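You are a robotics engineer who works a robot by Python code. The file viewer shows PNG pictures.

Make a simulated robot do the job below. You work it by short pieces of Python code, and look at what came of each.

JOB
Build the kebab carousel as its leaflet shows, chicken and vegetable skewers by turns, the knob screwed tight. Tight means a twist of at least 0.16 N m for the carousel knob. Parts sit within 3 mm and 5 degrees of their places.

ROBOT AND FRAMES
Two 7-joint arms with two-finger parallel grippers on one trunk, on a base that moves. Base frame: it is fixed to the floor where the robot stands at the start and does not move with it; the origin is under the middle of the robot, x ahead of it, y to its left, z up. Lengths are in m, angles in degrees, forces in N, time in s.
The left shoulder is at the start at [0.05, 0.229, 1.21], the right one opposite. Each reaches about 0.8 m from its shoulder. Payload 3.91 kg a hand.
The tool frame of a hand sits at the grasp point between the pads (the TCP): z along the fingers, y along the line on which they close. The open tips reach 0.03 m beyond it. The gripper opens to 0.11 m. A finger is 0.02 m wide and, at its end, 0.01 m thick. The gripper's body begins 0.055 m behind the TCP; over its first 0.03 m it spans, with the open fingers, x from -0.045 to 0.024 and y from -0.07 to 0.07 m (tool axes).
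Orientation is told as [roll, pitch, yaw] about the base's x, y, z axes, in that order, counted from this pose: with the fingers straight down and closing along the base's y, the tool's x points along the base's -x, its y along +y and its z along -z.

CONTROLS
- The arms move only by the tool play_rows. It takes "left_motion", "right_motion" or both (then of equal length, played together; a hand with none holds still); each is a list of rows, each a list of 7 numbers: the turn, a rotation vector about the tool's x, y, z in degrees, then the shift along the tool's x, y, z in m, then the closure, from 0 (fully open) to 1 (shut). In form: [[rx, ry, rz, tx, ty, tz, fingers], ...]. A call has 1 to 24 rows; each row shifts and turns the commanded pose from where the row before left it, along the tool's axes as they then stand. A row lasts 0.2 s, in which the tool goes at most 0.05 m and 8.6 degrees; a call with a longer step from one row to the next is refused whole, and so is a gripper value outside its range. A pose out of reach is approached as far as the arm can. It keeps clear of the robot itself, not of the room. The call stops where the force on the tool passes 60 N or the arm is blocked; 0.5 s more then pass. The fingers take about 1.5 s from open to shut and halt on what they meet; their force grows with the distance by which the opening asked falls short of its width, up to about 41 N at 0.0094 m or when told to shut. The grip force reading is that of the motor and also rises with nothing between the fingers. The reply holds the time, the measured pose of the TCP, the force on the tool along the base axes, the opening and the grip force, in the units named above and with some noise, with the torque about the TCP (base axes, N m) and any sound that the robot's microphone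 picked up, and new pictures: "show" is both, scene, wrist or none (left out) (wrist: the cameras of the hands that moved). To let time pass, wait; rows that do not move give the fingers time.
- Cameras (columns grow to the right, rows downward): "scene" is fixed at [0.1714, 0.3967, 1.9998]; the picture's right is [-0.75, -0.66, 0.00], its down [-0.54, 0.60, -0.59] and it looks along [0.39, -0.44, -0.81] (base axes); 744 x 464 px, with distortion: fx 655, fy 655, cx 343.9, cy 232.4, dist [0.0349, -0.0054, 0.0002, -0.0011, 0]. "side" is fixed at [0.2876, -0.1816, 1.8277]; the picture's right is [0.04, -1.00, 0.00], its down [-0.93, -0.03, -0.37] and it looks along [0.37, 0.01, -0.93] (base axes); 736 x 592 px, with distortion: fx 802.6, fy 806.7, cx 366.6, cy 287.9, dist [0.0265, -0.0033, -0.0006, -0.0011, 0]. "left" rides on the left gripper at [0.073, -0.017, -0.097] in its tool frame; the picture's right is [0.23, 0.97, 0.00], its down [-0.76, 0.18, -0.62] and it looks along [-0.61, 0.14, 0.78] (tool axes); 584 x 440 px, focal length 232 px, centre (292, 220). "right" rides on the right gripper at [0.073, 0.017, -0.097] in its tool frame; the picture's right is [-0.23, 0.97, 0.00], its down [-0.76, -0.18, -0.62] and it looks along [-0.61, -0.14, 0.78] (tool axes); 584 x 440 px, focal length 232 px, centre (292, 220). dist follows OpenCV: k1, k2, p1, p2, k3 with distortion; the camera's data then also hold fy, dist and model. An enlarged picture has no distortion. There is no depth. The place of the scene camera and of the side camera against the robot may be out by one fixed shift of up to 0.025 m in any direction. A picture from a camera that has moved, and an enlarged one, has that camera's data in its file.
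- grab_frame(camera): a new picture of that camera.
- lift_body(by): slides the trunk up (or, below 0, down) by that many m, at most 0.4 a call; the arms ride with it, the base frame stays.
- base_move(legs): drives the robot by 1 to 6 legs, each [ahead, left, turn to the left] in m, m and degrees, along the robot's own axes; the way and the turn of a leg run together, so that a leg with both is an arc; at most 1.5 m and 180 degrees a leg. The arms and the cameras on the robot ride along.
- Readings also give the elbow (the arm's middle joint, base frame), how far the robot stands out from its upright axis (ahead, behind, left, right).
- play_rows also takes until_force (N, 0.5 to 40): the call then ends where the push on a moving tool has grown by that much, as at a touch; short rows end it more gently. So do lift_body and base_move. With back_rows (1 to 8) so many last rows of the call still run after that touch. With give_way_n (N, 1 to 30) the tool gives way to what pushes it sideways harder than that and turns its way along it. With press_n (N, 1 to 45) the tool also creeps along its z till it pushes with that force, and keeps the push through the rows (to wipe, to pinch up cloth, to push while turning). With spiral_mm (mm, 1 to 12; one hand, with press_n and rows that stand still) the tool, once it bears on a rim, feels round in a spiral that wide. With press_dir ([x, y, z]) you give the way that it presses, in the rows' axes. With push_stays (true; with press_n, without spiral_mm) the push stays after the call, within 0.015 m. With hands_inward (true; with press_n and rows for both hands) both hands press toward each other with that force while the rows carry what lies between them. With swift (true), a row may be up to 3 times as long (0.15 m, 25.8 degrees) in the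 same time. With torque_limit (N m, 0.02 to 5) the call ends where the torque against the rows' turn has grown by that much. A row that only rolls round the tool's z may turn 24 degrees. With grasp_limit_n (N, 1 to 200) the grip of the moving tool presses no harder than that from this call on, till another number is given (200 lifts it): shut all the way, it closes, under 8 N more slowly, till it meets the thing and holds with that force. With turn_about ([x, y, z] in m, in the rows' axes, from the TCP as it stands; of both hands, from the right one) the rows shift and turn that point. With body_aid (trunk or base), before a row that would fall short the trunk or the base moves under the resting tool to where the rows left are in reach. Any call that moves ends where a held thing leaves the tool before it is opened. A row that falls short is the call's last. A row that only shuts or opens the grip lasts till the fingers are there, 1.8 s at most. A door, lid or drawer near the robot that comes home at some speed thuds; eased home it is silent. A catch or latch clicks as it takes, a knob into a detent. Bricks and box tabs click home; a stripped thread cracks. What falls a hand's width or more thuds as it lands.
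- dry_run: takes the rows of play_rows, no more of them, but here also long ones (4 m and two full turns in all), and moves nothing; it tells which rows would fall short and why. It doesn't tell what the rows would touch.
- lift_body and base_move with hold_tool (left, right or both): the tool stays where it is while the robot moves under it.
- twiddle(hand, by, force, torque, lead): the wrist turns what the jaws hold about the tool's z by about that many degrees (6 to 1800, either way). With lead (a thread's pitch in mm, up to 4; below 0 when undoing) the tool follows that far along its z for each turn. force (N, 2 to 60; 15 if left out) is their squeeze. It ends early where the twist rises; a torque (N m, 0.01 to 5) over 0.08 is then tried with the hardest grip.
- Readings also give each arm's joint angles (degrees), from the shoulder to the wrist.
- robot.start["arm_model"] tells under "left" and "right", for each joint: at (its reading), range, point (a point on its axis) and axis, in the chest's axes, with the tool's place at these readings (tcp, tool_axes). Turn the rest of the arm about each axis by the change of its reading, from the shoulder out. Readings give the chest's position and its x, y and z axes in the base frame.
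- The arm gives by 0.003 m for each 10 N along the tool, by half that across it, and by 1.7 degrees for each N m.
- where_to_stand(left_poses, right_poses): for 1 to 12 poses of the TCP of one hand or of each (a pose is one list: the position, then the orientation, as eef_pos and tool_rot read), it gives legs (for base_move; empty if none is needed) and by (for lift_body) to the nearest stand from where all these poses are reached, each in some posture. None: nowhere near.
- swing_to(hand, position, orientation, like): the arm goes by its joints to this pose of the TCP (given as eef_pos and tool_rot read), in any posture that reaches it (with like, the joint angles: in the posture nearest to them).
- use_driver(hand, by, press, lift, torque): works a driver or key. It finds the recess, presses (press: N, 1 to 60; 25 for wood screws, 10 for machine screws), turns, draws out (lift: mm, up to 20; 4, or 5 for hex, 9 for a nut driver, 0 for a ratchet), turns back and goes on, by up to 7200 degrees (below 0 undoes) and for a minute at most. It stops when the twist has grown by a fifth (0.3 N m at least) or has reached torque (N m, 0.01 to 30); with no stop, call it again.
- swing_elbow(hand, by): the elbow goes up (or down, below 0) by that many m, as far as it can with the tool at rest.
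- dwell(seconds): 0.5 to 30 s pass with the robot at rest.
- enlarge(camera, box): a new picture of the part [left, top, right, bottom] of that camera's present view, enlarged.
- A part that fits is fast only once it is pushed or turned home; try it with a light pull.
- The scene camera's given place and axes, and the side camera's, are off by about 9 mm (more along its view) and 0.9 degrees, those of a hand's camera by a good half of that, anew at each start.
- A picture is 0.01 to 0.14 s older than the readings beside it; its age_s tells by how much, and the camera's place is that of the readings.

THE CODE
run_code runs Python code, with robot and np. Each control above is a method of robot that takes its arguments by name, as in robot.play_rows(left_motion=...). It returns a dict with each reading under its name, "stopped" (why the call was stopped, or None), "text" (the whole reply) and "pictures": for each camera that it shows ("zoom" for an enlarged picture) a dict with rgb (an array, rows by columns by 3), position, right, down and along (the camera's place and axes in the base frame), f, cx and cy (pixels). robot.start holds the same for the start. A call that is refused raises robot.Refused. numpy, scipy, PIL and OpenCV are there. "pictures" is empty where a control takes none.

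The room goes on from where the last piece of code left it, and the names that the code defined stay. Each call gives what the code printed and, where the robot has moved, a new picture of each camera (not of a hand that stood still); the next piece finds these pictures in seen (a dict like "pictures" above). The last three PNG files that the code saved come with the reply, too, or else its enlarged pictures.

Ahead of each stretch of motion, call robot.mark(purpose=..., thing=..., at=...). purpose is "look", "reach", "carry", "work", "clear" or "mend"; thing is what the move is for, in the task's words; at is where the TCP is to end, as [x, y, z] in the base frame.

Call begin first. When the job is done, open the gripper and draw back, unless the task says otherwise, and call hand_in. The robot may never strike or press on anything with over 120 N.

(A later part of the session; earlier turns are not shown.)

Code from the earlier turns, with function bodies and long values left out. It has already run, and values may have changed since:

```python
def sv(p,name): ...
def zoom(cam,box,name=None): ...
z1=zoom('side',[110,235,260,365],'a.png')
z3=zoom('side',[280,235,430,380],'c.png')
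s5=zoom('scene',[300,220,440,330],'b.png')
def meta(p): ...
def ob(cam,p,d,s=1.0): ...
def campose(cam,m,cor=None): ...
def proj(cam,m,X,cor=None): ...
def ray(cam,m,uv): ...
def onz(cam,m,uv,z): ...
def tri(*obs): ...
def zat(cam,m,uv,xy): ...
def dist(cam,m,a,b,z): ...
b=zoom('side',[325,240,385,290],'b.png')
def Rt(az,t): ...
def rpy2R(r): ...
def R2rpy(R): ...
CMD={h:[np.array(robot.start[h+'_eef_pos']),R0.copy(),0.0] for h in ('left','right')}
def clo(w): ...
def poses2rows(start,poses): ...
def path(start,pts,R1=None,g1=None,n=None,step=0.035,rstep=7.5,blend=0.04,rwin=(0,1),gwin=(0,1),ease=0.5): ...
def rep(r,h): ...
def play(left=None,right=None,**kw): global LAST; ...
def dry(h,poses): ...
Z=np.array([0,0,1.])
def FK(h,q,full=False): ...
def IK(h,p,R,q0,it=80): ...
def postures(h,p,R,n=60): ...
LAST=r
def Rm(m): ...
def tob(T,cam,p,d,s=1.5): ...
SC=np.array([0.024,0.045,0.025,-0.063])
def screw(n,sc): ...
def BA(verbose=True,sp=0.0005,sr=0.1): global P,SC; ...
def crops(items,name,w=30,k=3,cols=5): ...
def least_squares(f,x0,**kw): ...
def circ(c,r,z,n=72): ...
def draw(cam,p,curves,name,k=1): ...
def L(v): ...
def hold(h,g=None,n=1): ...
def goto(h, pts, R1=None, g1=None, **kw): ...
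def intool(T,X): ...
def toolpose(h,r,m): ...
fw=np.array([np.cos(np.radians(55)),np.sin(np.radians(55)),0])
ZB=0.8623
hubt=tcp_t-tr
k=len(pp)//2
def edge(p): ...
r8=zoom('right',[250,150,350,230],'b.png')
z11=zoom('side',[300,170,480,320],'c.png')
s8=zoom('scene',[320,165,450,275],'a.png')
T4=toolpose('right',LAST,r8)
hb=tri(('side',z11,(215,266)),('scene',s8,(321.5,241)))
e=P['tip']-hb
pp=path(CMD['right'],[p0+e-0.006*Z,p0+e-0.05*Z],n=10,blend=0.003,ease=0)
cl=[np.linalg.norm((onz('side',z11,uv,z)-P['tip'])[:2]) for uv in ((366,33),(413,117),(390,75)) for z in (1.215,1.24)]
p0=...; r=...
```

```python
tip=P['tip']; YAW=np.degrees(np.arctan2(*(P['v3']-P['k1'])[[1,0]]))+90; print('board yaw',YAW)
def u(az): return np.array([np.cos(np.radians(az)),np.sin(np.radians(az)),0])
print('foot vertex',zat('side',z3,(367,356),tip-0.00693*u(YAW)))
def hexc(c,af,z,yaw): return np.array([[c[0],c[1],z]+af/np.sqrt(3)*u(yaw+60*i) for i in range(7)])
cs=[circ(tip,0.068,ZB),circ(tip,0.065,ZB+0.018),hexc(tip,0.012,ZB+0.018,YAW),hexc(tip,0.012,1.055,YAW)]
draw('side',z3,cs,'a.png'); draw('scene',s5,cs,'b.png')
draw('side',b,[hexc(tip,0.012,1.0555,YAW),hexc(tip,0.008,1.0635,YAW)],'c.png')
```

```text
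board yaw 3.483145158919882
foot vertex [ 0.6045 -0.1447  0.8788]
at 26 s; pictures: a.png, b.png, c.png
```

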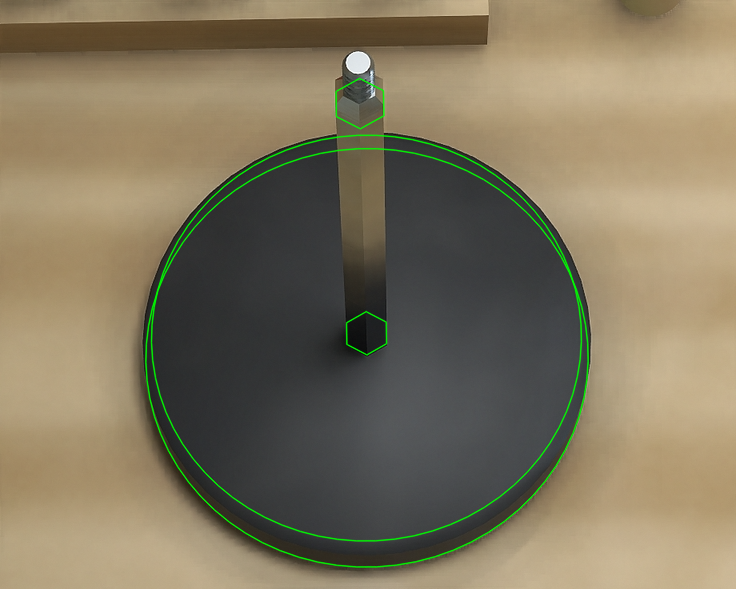

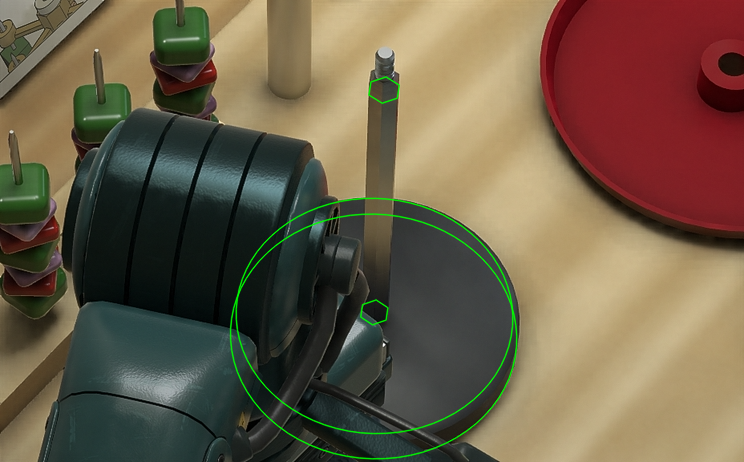

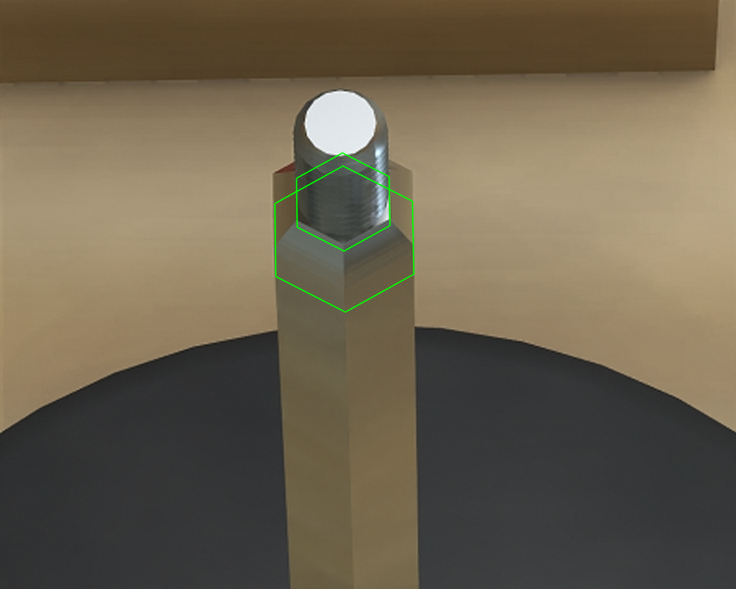

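```python
CMD['right'][0]=np.array([0.6038,-0.1554,0.9105]); CMD['right'][1]=rpy2R([-0.1,49.8,-125.2])
wait_r=np.array([0.635,-0.31,1.0])
robot.mark(purpose='clear',thing='drip tray',at=L(wait_r))
o=hold('right',clo(0.05)); p0=o[0][0]
pp=o+path(o[0],[p0-0.055*fw+0.045*Z,wait_r],Rt(32,48),blend=0.025,rwin=(0.4,1),ease=0.8)
dry('right',pp)
r=play(right=pp)
AZS=YAW-60; Rsp=Rt(AZS,50)
tcp_s=P['cH']-0.002*Z-0.017*Rsp[:,2]
pre=tcp_s+0.06*Z-0.015*Rsp[:,2]
pl=path(CMD['left'],[pre+[-0.03,0,0.08],pre],Rsp,clo(0.06),rstep=8.3,ease=0.3)
dry('left',pl)
d=P['tip']-P['cH']; d[2]=0
dry('left',pl+[[tcp_s,Rsp,0.5],[tcp_s+0.24*Z,Rsp,0.5],[tcp_s+d+0.24*Z,Rsp,0.5],[tcp_s+d+0.04*Z,Rsp,0.5]]);
```

```text
every row is in reach
right t 28.3 stop None pos [0.634, -0.3086, 1.0002] rot [-0.5, 48.3, -148.0] F [0.1, -0.4, 0.9] T [0.01, 0.0, 0.02] w 0.0503 gf 0.0
   cmd [ 0.635 -0.31   1.   ] [   0.   48. -148.] q [58.4, 52.9, -55.8, 78.5, -96.2, 47.2, -17.8] chest [0.0005, -0.0004, 1.2087]
    right joints allow a turn about the tool's z of [190.0, -150.0]
every row is in reach
every row is in reach
at 28 s; pictures: scene, right, side
```

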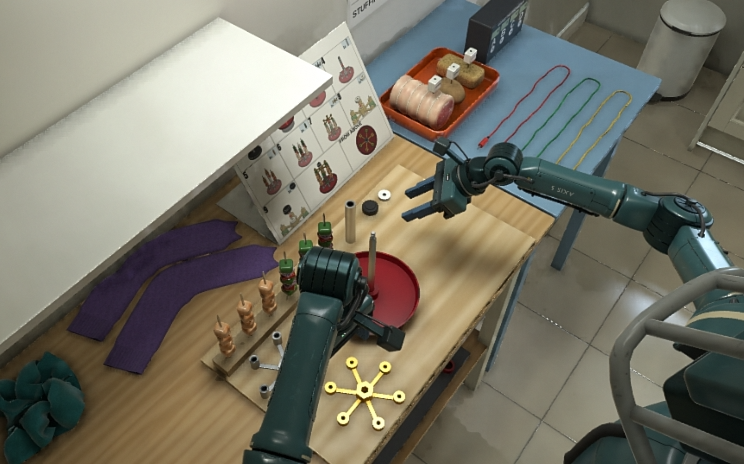

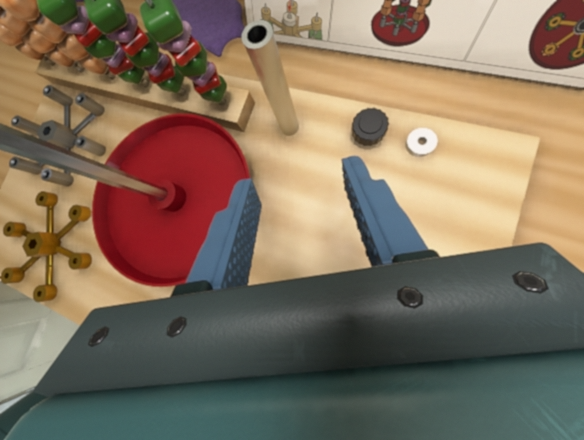

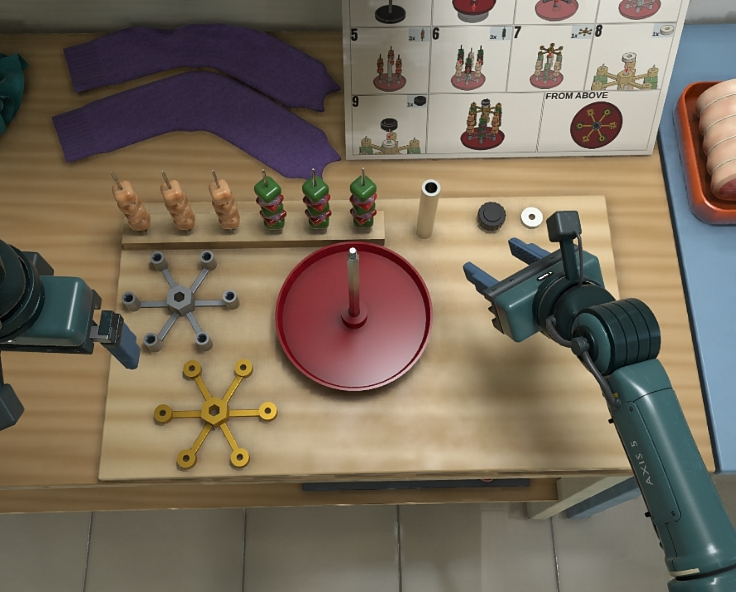

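```python
robot.mark(purpose='reach',thing='lower spider (skewer holder)',at=L(tcp_s))
r=play(left=pl)
l4=zoom('left',[195,110,375,285],'a.png'); z13=zoom('side',[40,215,260,390],'b.png'); l5=zoom('left',[330,60,540,240],'c.png')
T5=toolpose('left',LAST,l4)
def pr(cam,p,ns): print({n:tuple(proj(cam,p,P[n]).round(1).tolist()) for n in ns})
def prs(cam,p,T): print({n:tuple(proj(cam,p,T[0]+T[1]@screw(n,SC)).round(1).tolist()) for n in ('S1','S2','S3','S4')})
pr('left',l4,['c'+a for a in 'ABCDEFH']); pr('left',l5,['g'+a for a in 'ABCDEFH']); prs('side',z13,T5)
```

```text
left t 32.3 stop None pos [0.6107, 0.0941, 0.9682] rot [0.3, 49.9, 123.7] F [0.4, -0.2, -0.1] T [0.02, -0.01, -0.05] w 0.0595 gf 0.0
   cmd [0.6124 0.0933 0.9674] [  0.    50.   123.48] q [73.4, 37.1, -86.2, 78.9, -82.0, 33.8, -25.7] chest [0.001, -0.0001, 1.2132]
    left joints allow a turn about the tool's z of [140.0, -270.0]
{'cA': (95.8, 206.9), 'cB': (216.7, 86.7), 'cC': (378.4, 125.0), 'cD': (439.4, 277.0), 'cE': (336.8, 410.7), 'cF': (155.1, 382.3), 'cH': (276.1, 243.1)}
{'gA': (99.8, 475.6), 'gB': (180.0, 362.6), 'gC': (307.1, 390.5), 'gD': (366.8, 524.6), 'gE': (300.1, 647.0), 'gF': (159.7, 627.4), 'gH': (253.3, 500.8)}
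{'S1': (138.2, 99.6), 'S2': (164.9, 150.5), 'S3': (231.3, 276.6), 'S4': (259.5, 330.3)}
at 32 s; pictures: scene, left, side, a.png, b.png, c.png
```

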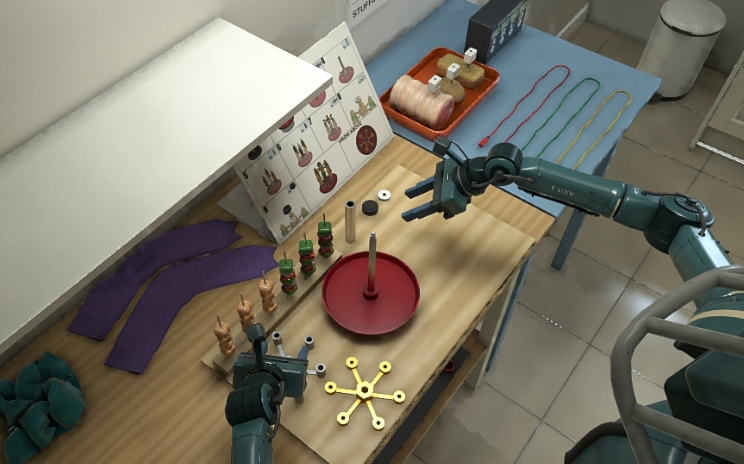

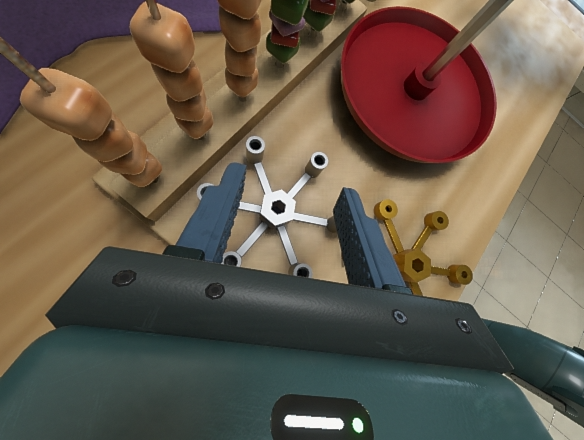

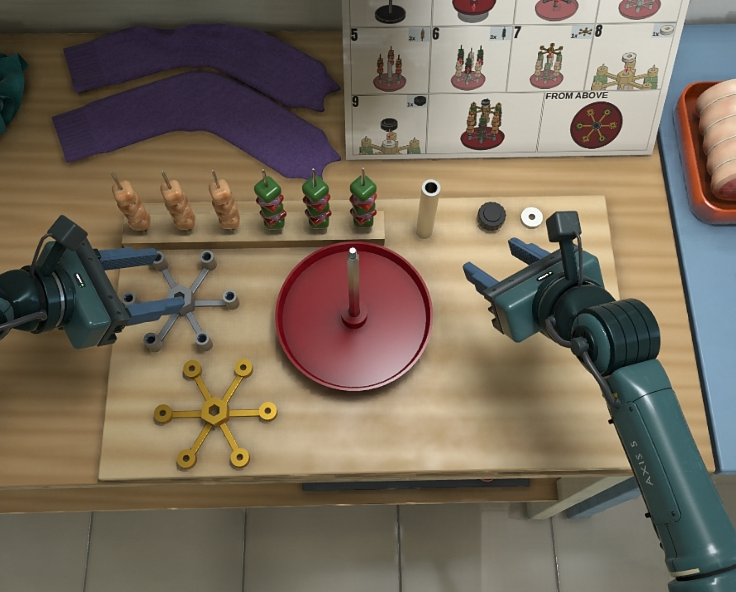

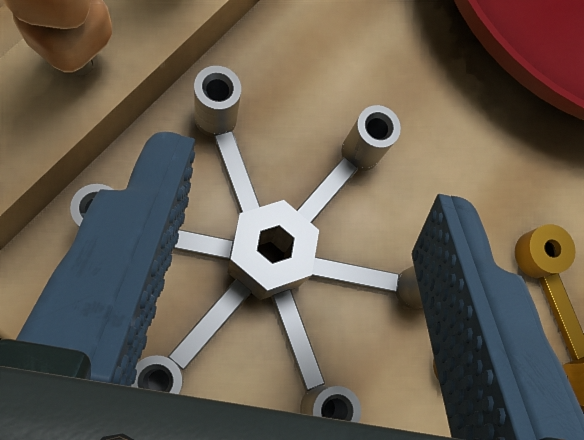

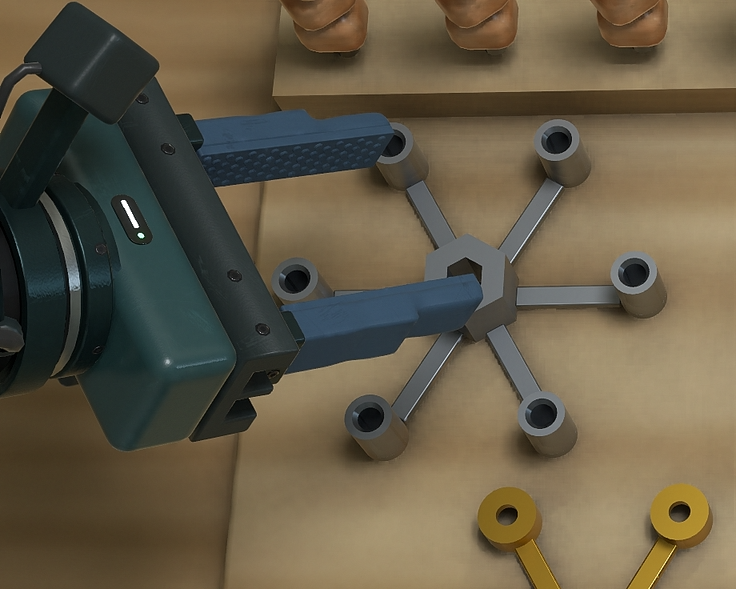

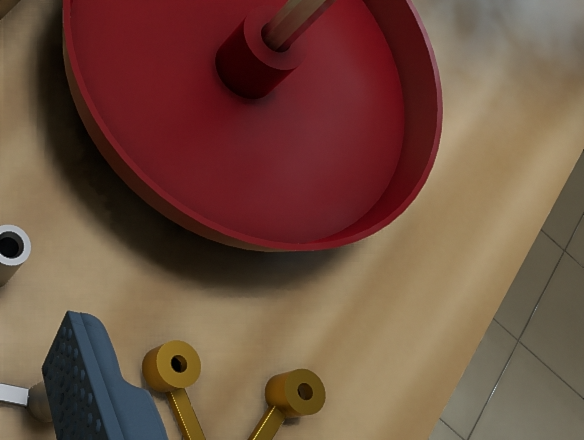

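```python
ob('left',l4,dict(cB=(217.5,87.5),cC=(379,126.5),cH=(275.5,244.5)))
ob('left',l5,dict(gB=(178.5,363.5),gC=(305,391.5)))
tob(T5,'side',z13,dict(S2=(168,148.5),S3=(234.5,275),S4=(262.5,329)),3)
print(T5[0])
print('arm C outer end top corners',tri(('side',z1,(473,160)),('left',l4,(214.5,137))),tri(('side',z1,(452,149)),('left',l4,(214.5,137))),tri(('side',z1,(473,160)),('left',l4,(231,131))))
cs=[]
for n in ('k1','k2','k3','v1','v2','v3'):
    cs+=[np.array([P[n],[*P[n][:2],0.883]]),circ(P[n],0.004,0.883)]
s9=zoom('scene',[200,205,350,370]); draw('scene',s9,cs,'a.png',2)
r12=zoom('right',[60,0,250,120]); draw('right',r12,cs,'b.png',2)
l6=zoom('left',[0,0,290,200]); draw('left',l6,cs,'c.png',2)
```

```text
[0.6109 0.0933 0.9672]
arm C outer end top corners [0.6777 0.0488 0.8529] [0.6751 0.0525 0.8649] [0.672  0.0461 0.8653]
at 32 s; pictures: a.png, b.png, c.png
```

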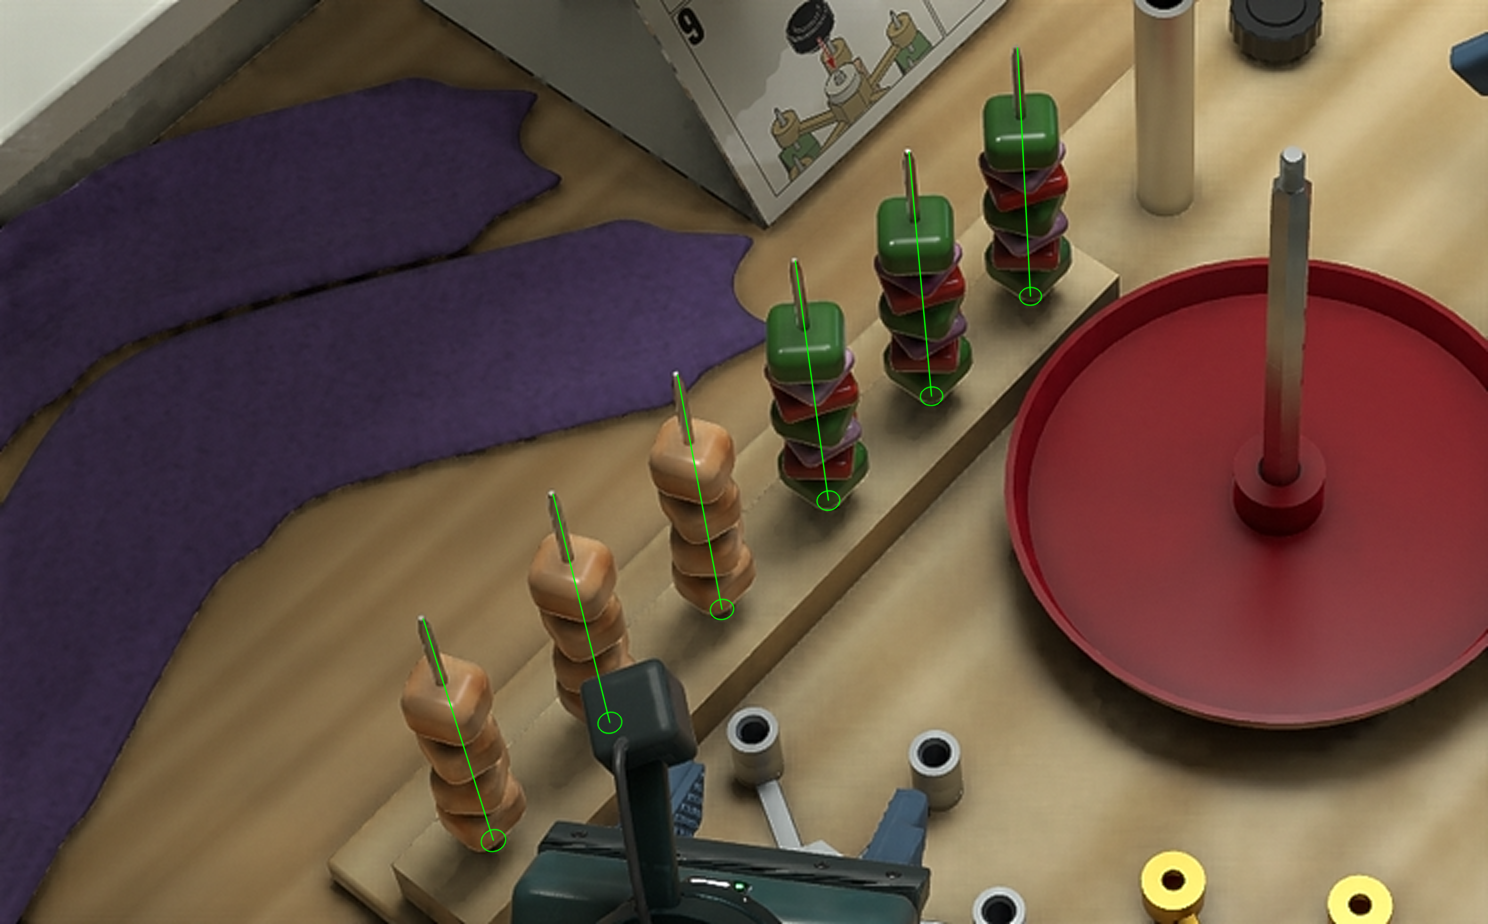

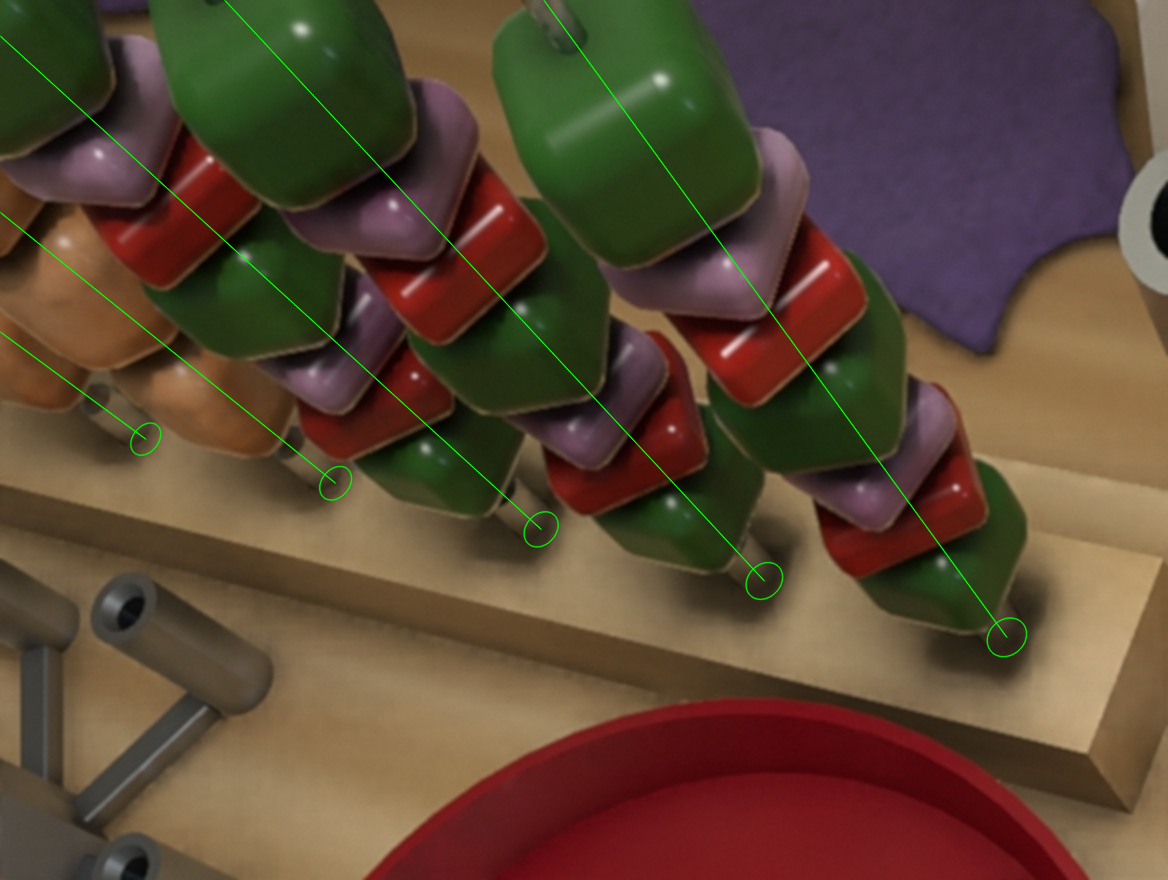

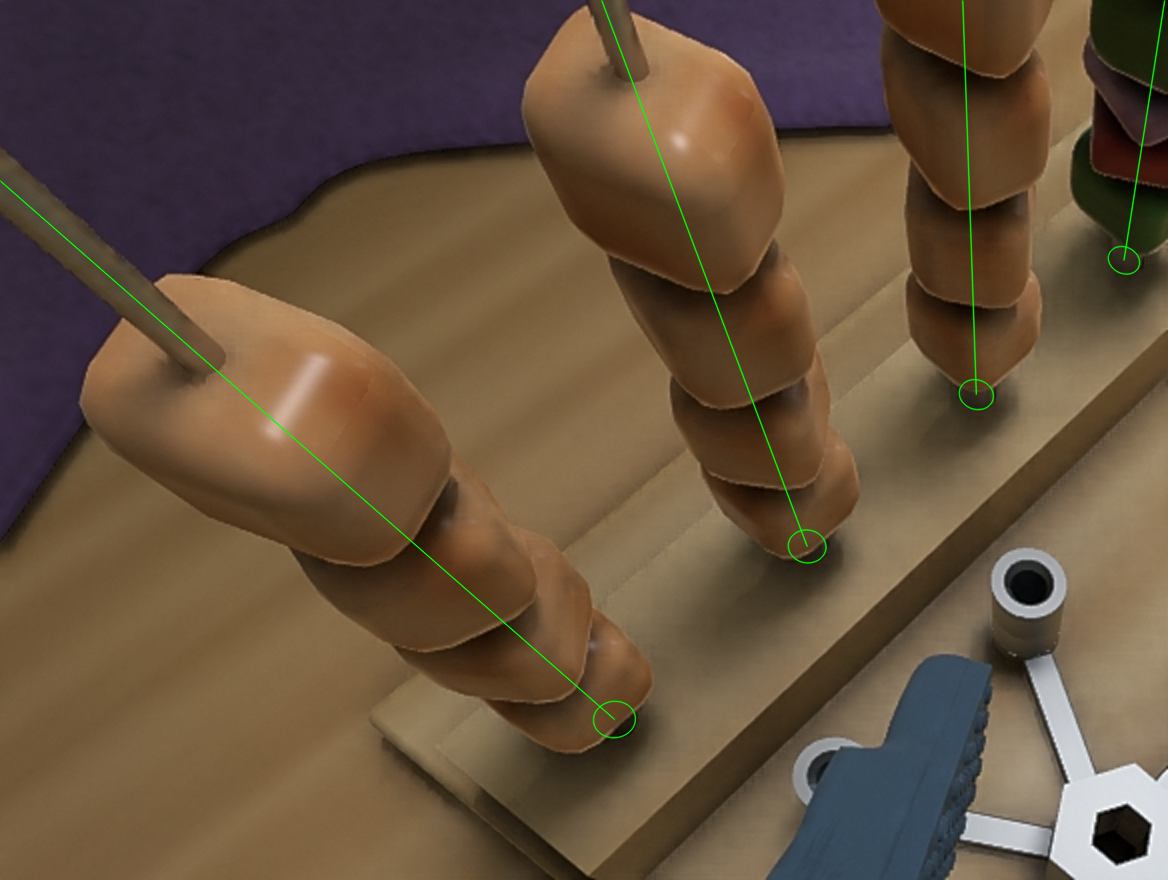

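```python
tcp_s=np.array([*P['cH'][:2],0.8975])-0.011*u(AZS)
robot.mark(purpose='reach',thing='lower spider (skewer holder)',at=L(tcp_s))
r=play(left=path(CMD['left'],[tcp_s+0.03*Z,tcp_s],g1=clo(0.042),n=6,gwin=(0,0.7),ease=1))
if not r['stopped'] and np.linalg.norm(r['left_force'])<4:
    r=play(left=hold('left',1.0,2))
    b0=zoom('left',[235,150,335,230],'a.png'); z14=zoom('side',[90,230,260,370],'b.png')
```

```text
left t 33.9 stop None pos [0.6202, 0.0837, 0.8976] rot [0.3, 49.9, 123.7] F [-0.1, -0.7, 0.6] T [0.0, 0.0, 0.02] w 0.0418 gf 0.0
   cmd [0.6199 0.0821 0.8975] [  0.    50.   123.48] q [65.6, 31.0, -84.7, 68.9, -79.5, 30.0, -35.6] chest [0.001, -0.0002, 1.2132]
    left joints allow a turn about the tool's z of [130.0, -290.0]
left t 34.9 stop None pos [0.6201, 0.0837, 0.8976] rot [0.2, 49.9, 123.6] F [0.6, -0.1, -0.3] T [0.09, 0.01, -0.04] w 0.0285 gf 41.1
   cmd [0.6199 0.0821 0.8975] [  0.    50.   123.48] q [65.6, 31.1, -84.7, 68.9, -79.5, 30.0, -35.6] chest [0.001, -0.0002, 1.2132]
    left_mean force [0.13, 0.22, 0.32]
    right_mean force [0.37, -0.17, -0.04]
    left joints allow a turn about the tool's z of [130.0, -290.0]
at 35 s; pictures: scene, left, side, a.png, b.png
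```

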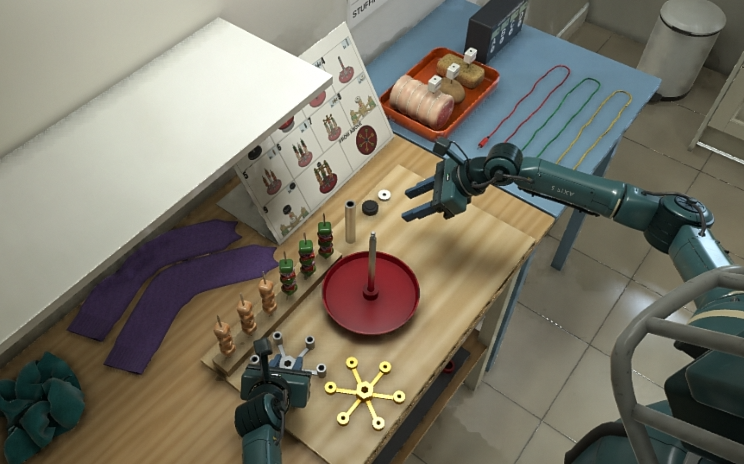

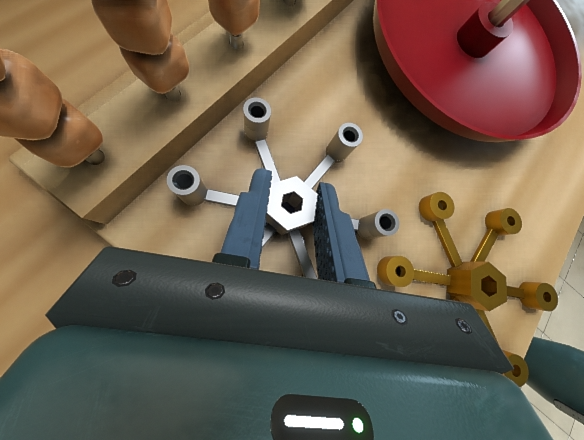

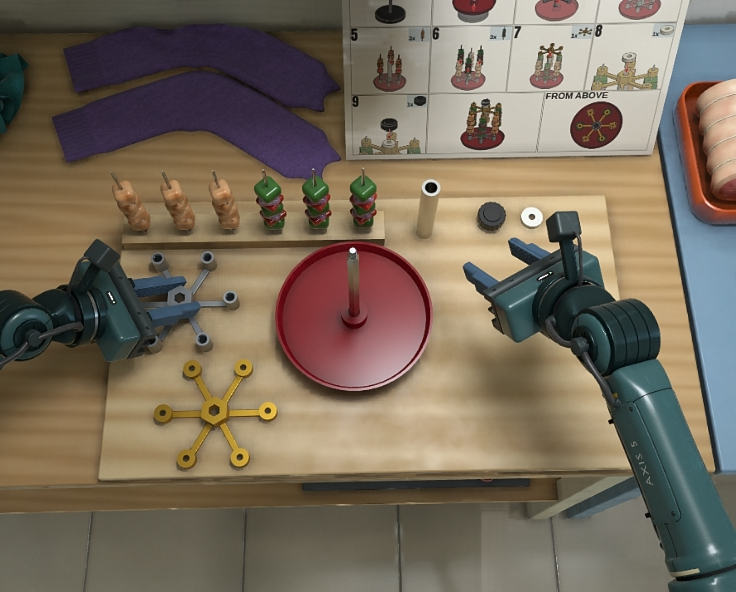

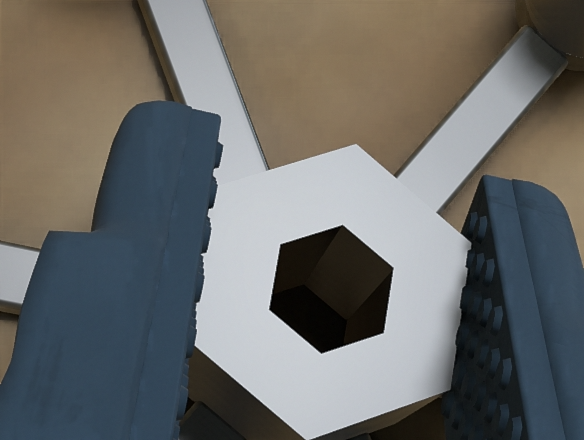

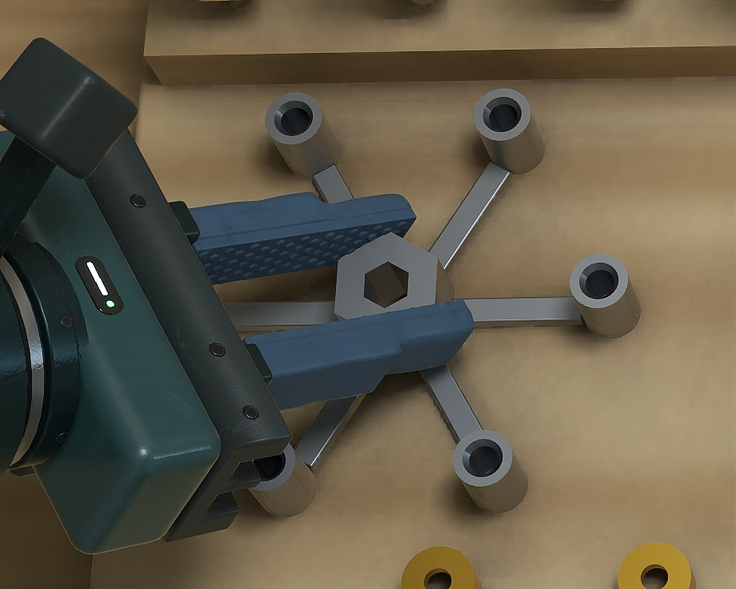

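```python
hubs=tcp_s-P['cH']
tgt=P['tip']+(0.026+0.006)*Z+hubs
robot.mark(purpose='carry',thing='lower spider (skewer holder)',at=L([tgt[0],tgt[1],0.9375]))
p0=CMD['left'][0]
pp=path(CMD['left'],[[p0[0]-0.008,p0[1]-0.04,tgt[2]+0.02],tgt+0.012*Z,tgt],blend=0.07,step=0.028,ease=0.9)
print(len(pp)); r=play(left=pp)
b1=zoom('left',[235,150,335,230],'a.png'); z15=zoom('side',[265,160,445,310],'b.png'); s10=zoom('scene',[320,175,430,265],'c.png')
dd=CMD['left'][0]-tcp_s
for cam,p in (('side',z15),('scene',s10)): print({n:tuple(proj(cam,p,P['c'+n]+dd).round(1).tolist()) for n in 'ABCDEFH'})
```

```text
22
left t 39.7 stop None pos [0.6064, -0.1355, 1.1226] rot [0.3, 50.0, 123.9] F [0.6, -0.9, -1.0] T [0.03, 0.02, 0.0] w 0.0285 gf 41.0
   cmd [ 0.6053 -0.135   1.121 ] [  0.    50.   123.48] q [94.1, 5.3, -89.8, 65.7, -91.0, 42.4, 6.1] chest [0.001, 0.0003, 1.2092]
    left joints allow a turn about the tool's z of [170.0, -160.0]
{'A': (230.7, 110.1), 'B': (476.6, 106.2), 'C': (609.8, 297.3), 'D': (490.3, 504.3), 'E': (230.4, 508.4), 'F': (103.1, 308.0), 'H': (357.1, 300.9)}
{'A': (179.2, 217.9), 'B': (292.7, 106.9), 'C': (473.6, 125.7), 'D': (552.0, 259.1), 'E': (440.5, 378.9), 'F': (249.6, 358.0), 'H': (365.1, 236.4)}
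at 40 s; pictures: scene, left, side, a.png, b.png, c.png
```

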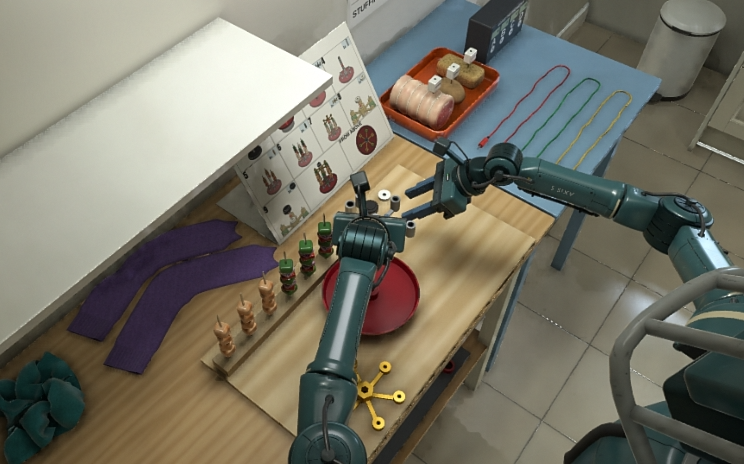

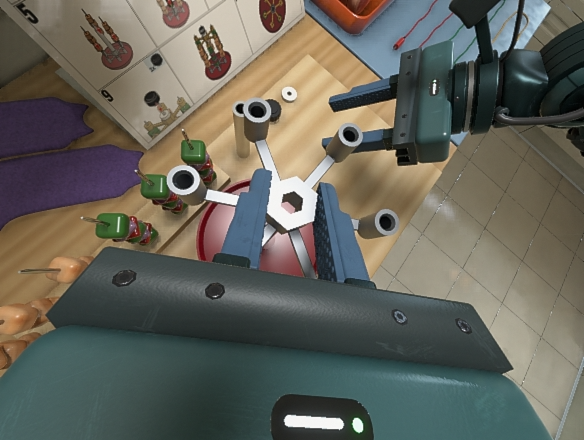

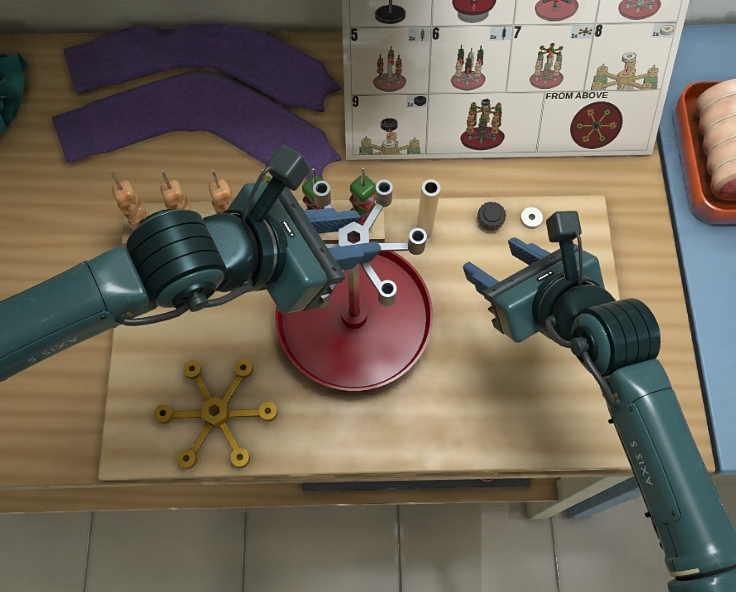

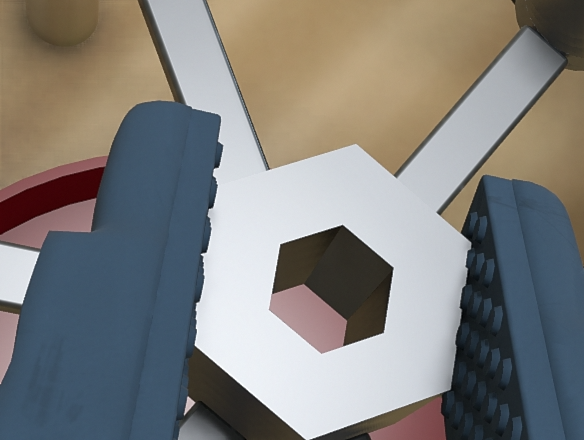

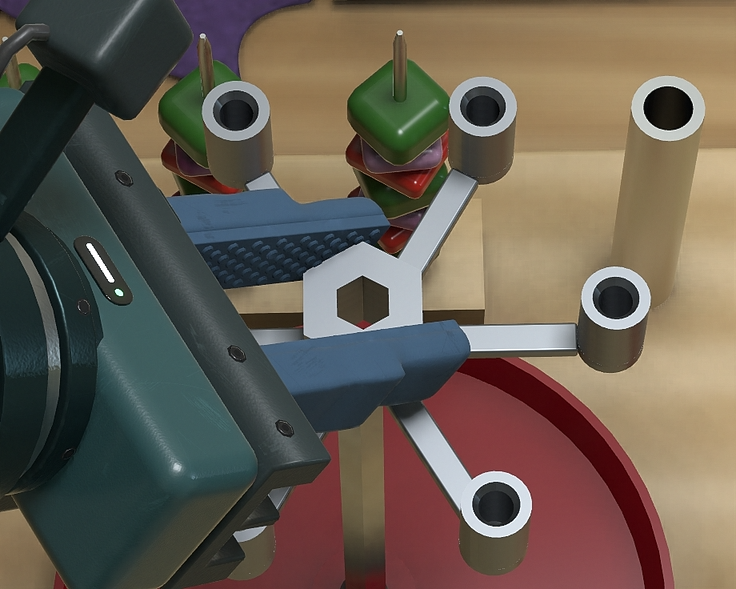

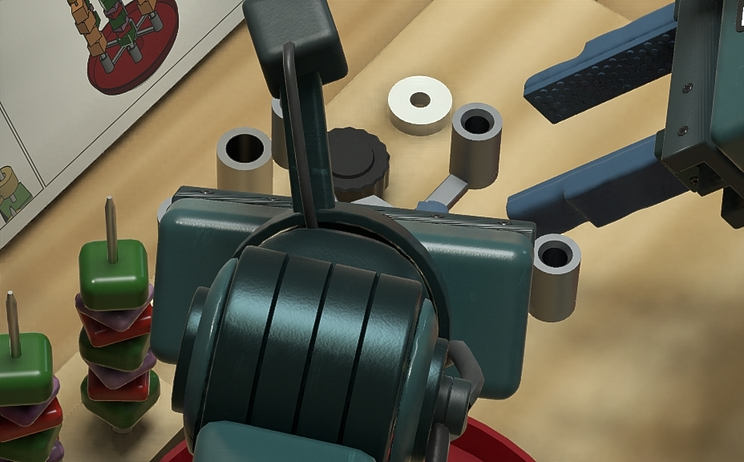

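```python
eC=tri(('side',z15,(615.5,297)),('scene',s10,(477,122)))-P['cC']-dd; eD=tri(('side',z15,(496,504)),('scene',s10,(555,255)))-P['cD']-dd
print(eC,eD); e=-(eC+eD)/2; e[2]=0
def down(h,pts,n,F=5,**kw):
    pp=path(CMD[h],pts,n=n,blend=0.003,ease=0); end=[pp[-1][0].copy(),pp[-1][1].copy()]
    zoff=CMD[h][0][2]-LAST[h+'_eef_pos'][2]
    r=play(**{h:pp},until_force=F,**kw)
    if r['stopped'] and "row's line" in r['stopped']:
        z=r[h+'_eef_pos'][2]+zoff; k=int(np.argmin([abs(q[0][2]-z) for q in pp]))
        CMD[h][0]=np.array([*pp[k][0][:2],z]); CMD[h][1]=end[1]
    return r
p0=CMD['left'][0]
r=down('left',[p0+e-0.006*Z,p0+e-0.05*Z],10)
if not r['stopped'] and np.linalg.norm(r['left_force'][:2])<3:
    p0=CMD['left'][0]
    r=play(left=path(CMD['left'],[p0-0.06*Z+[0,0.0002,0]],n=6,ease=0.3))
```

```text
[-0.0003 -0.0013  0.001 ] [-0.0002 -0.0013  0.001 ]
left t 42.1 stop None pos [0.6043, -0.1333, 1.0724] rot [0.2, 50.0, 123.8] F [-0.1, -0.6, -0.3] T [0.01, 0.03, 0.04] w 0.0285 gf 41.0
   cmd [ 0.6056 -0.1336  1.071 ] [  0.    50.   123.48] q [90.5, 5.6, -93.7, 66.3, -93.3, 37.1, 7.0] chest [0.0009, 0.0004, 1.2092]
    left joints allow a turn about the tool's z of [180.0, -170.0]
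left t 43.8 stop None pos [0.6064, -0.133, 1.0114] rot [0.3, 49.9, 123.7] F [2.4, -1.1, -0.6] T [-0.03, -0.03, 0.01] w 0.0285 gf 41.1
   cmd [ 0.6056 -0.1334  1.011 ] [  0.    50.   123.48] q [84.7, 4.9, -96.3, 64.6, -97.1, 31.7, 6.9] chest [0.0011, 0.0002, 1.2092]
    left joints allow a turn about the tool's z of [180.0, -170.0]
at 44 s; pictures: scene, left, side
```

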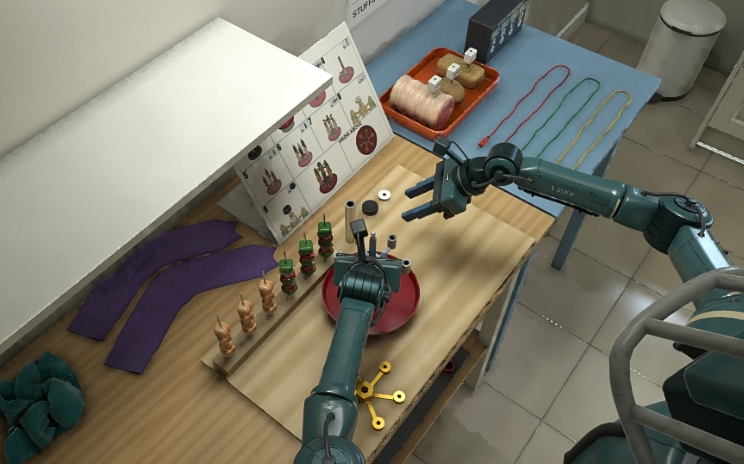

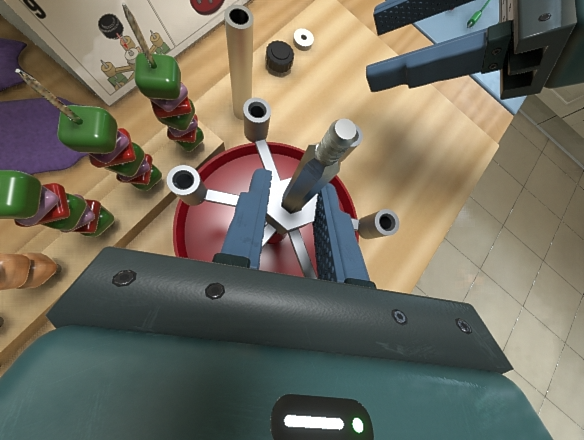

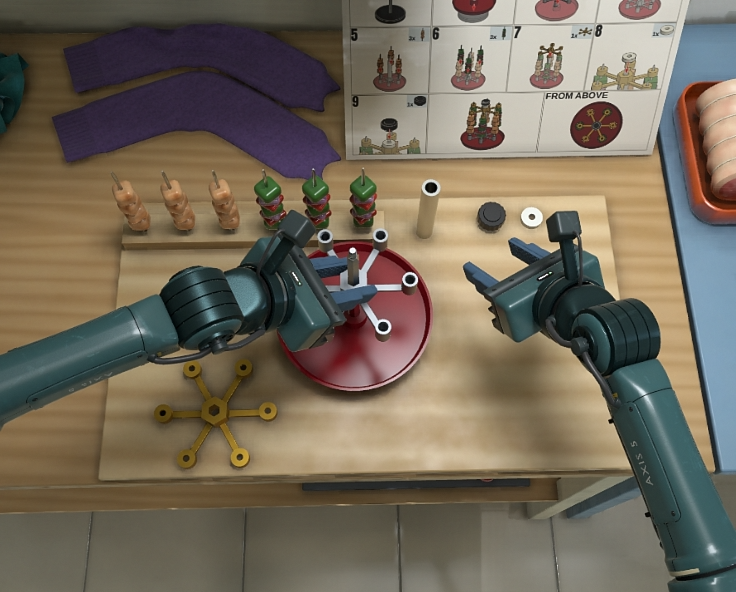

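```python
l7=zoom('left',[0,0,380,240]); 
p0=CMD['left'][0]
r=play(left=path(CMD['left'],[[p0[0]+0.0004,p0[1]-0.0003,0.944]],n=6,ease=0.3))
if not r['stopped'] and np.linalg.norm(r['left_force'][:2])<4:
    r=down('left',[CMD['left'][0]-0.012*Z],6,F=4)
z16=zoom('side',[270,235,450,385],'a.png')
dd=P['tip']-P['cH']; dd[2]=0.040
print({n:tuple(proj('side',z16,P['c'+n]+dd).round(1).tolist()) for n in 'ABCDEFH'},proj('side',z16,P['tip']))
```

```text
left t 45.3 stop None pos [0.6054, -0.1344, 0.9448] rot [0.3, 49.9, 123.7] F [-0.6, 0.2, -0.8] T [0.0, 0.03, -0.01] w 0.0285 gf 40.9
   cmd [ 0.606  -0.1337  0.944 ] [  0.    50.   123.48] q [77.6, 2.6, -98.0, 58.8, -98.5, 26.5, 2.9] chest [0.001, 0.0004, 1.2092]
    left joints allow a turn about the tool's z of [170.0, -200.0]
left t 47.0 stop stopped in row 6 (left hand): the force on the tool changed by as much as was asked; the commanded pose now lies on the row's line, as far along as the tool got pos [0.6046, -0.1336, 0.9372] rot [0.3, 49.9, 123.7] F [0.4, 0.3, 0.2] T [-0.04, 0.0, 0.01] w 0.0285 gf 40.8
   cmd [ 0.6046 -0.1336  0.9372] [  0.3  49.9 123.7] q [76.8, 2.3, -98.0, 57.9, -98.3, 25.9, 2.0] chest [0.0008, 0.0004, 1.2092]
    left joints allow a turn about the tool's z of [170.0, -200.0]
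    stopped in row 6 (left hand) the force on the tool changed by as much as was asked; the commanded pose now lies on the row's line, as far along as the tool got
{'A': (240.6, 105.1), 'B': (443.0, 101.7), 'C': (551.9, 264.1), 'D': (453.6, 438.6), 'E': (241.6, 442.2), 'F': (136.8, 273.4), 'H': (344.8, 267.7)} [338.8673  60.0672]
at 47 s; pictures: scene, left, side, a.png
```

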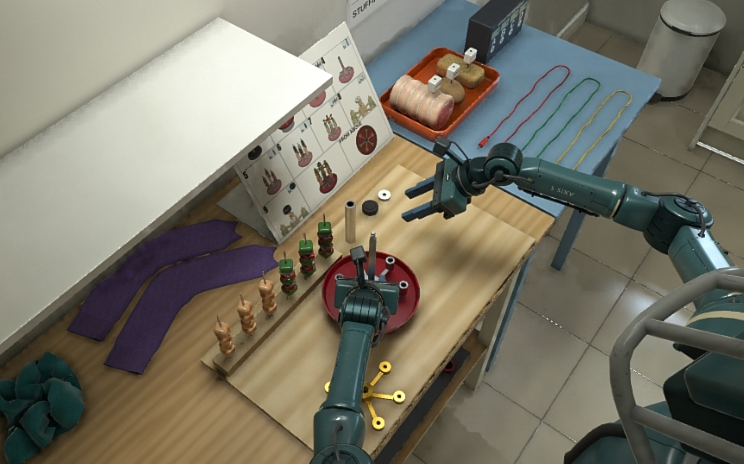

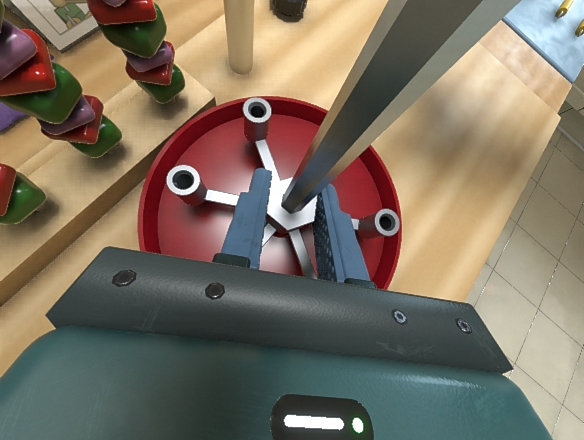

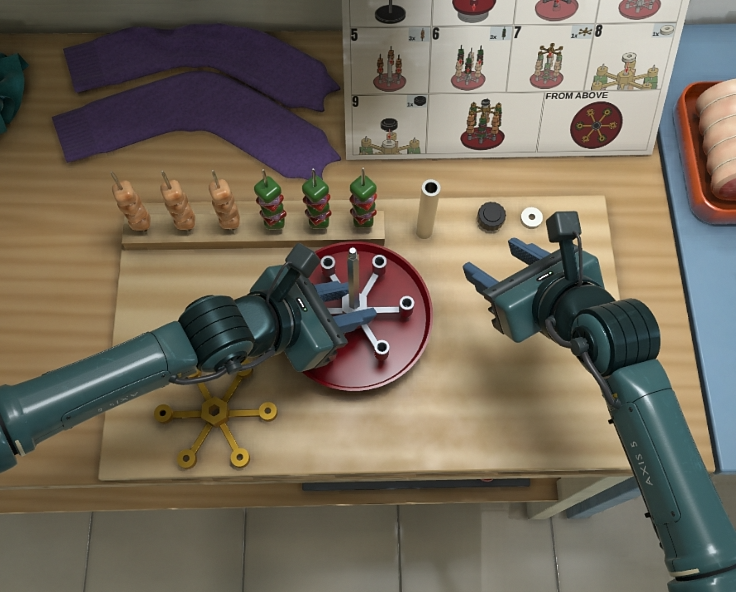

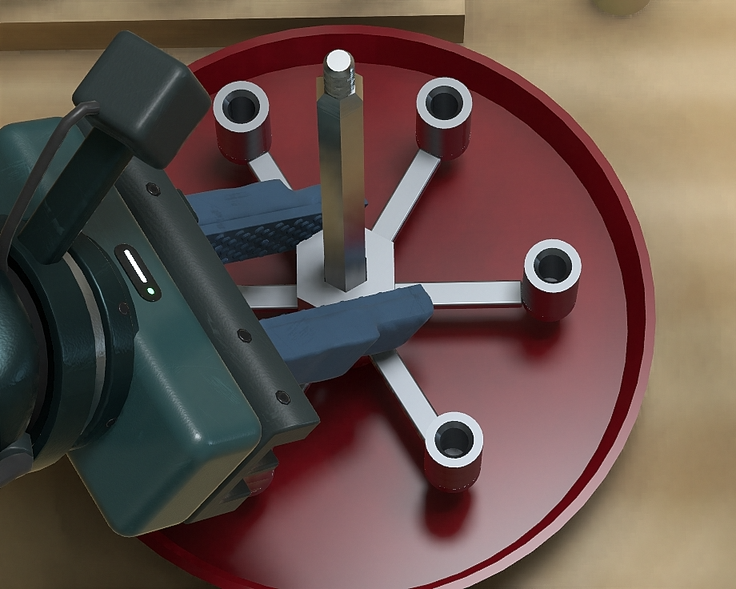

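```python
TS=38
def sk_tcp(tipp,az,t=TS):
    a=np.radians(t)
    return np.array([*tipp[:2],tipp[2]-0.0335])+(0.03*np.cos(a)+0.01*np.sin(a))*Z+(0.003-(0.03*np.sin(a)-0.01*np.cos(a)))*u(az)
g1=sk_tcp(P['k1'],-20); pre=g1-0.04*u(-20)+0.008*Z
robot.mark(purpose='clear',thing='lower spider (skewer holder)',at=L(pre))
o=hold('left',clo(0.042)); p0=o[0][0]
pp=o+path(o[0],[p0-0.055*u(AZS)+0.055*Z,pre-0.04*u(-20)+0.005*Z,pre],Rt(-20,TS),clo(0.03),blend=0.03,rwin=(0.3,1),gwin=(0.4,0.9),ease=0.8,step=0.04)
dry('left',pp); r=play(left=pp)
Rtu=Rt(25,48); tcp_u=np.array([*P['tube'][:2],0.962])-0.008*Rtu[:,2]
robot.mark(purpose='reach',thing='spacer tube',at=L(tcp_u))
pp=path(CMD['right'],[tcp_u-0.055*u(25)+0.008*Z,tcp_u],Rtu,clo(0.045),rwin=(0,0.6),ease=0.9,step=0.028,blend=0.02)
dry('right',pp); r=play(right=pp)
if not r['stopped'] and np.linalg.norm(r['right_force'])<3:
    c0=zoom('right',[235,140,365,250],'a.png'); z17=zoom('side',[380,150,540,280],'b.png')
    print(proj('right',c0,P['tube']),proj('side',z17,P['tube'])); prs('side',z17,(CMD['right'][0],CMD['right'][1]))
```

```text
every row is in reach
left t 50.5 stop None pos [0.6733, 0.1461, 1.035] rot [-0.1, 38.1, 160.0] F [-0.5, 0.1, -0.6] T [-0.01, -0.03, 0.0] w 0.0314 gf 0.0
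   cmd [0.6739 0.146  1.0313] [  0.  38. 160.] q [92.6, 30.5, -99.3, 72.6, -103.1, 48.4, 29.3] chest [-0.0001, -0.0004, 1.2076]
    left joints allow a turn about the tool's z of [200.0, -150.0]
every row is in reach
right t 52.3 stop None pos [0.7338, -0.2287, 0.9693] rot [-0.6, 48.1, -155.3] F [-0.2, -0.6, 0.1] T [0.02, 0.02, -0.04] w 0.0473 gf 0.0
   cmd [ 0.735  -0.2319  0.9674] [   0.   48. -155.] q [66.6, 27.6, -60.0, 49.4, -107.3, 42.7, -13.3] chest [0.0, -0.0004, 1.2076]
    right joints allow a turn about the tool's z of [190.0, -160.0]
[313.3298 213.5109] [236.4564 169.3987]
{'S1': (146.1, 268.9), 'S2': (224.7, 239.3), 'S3': (412.4, 168.7), 'S4': (489.2, 139.8)}
at 52 s; pictures: scene, right, left, side, a.png, b.png
```

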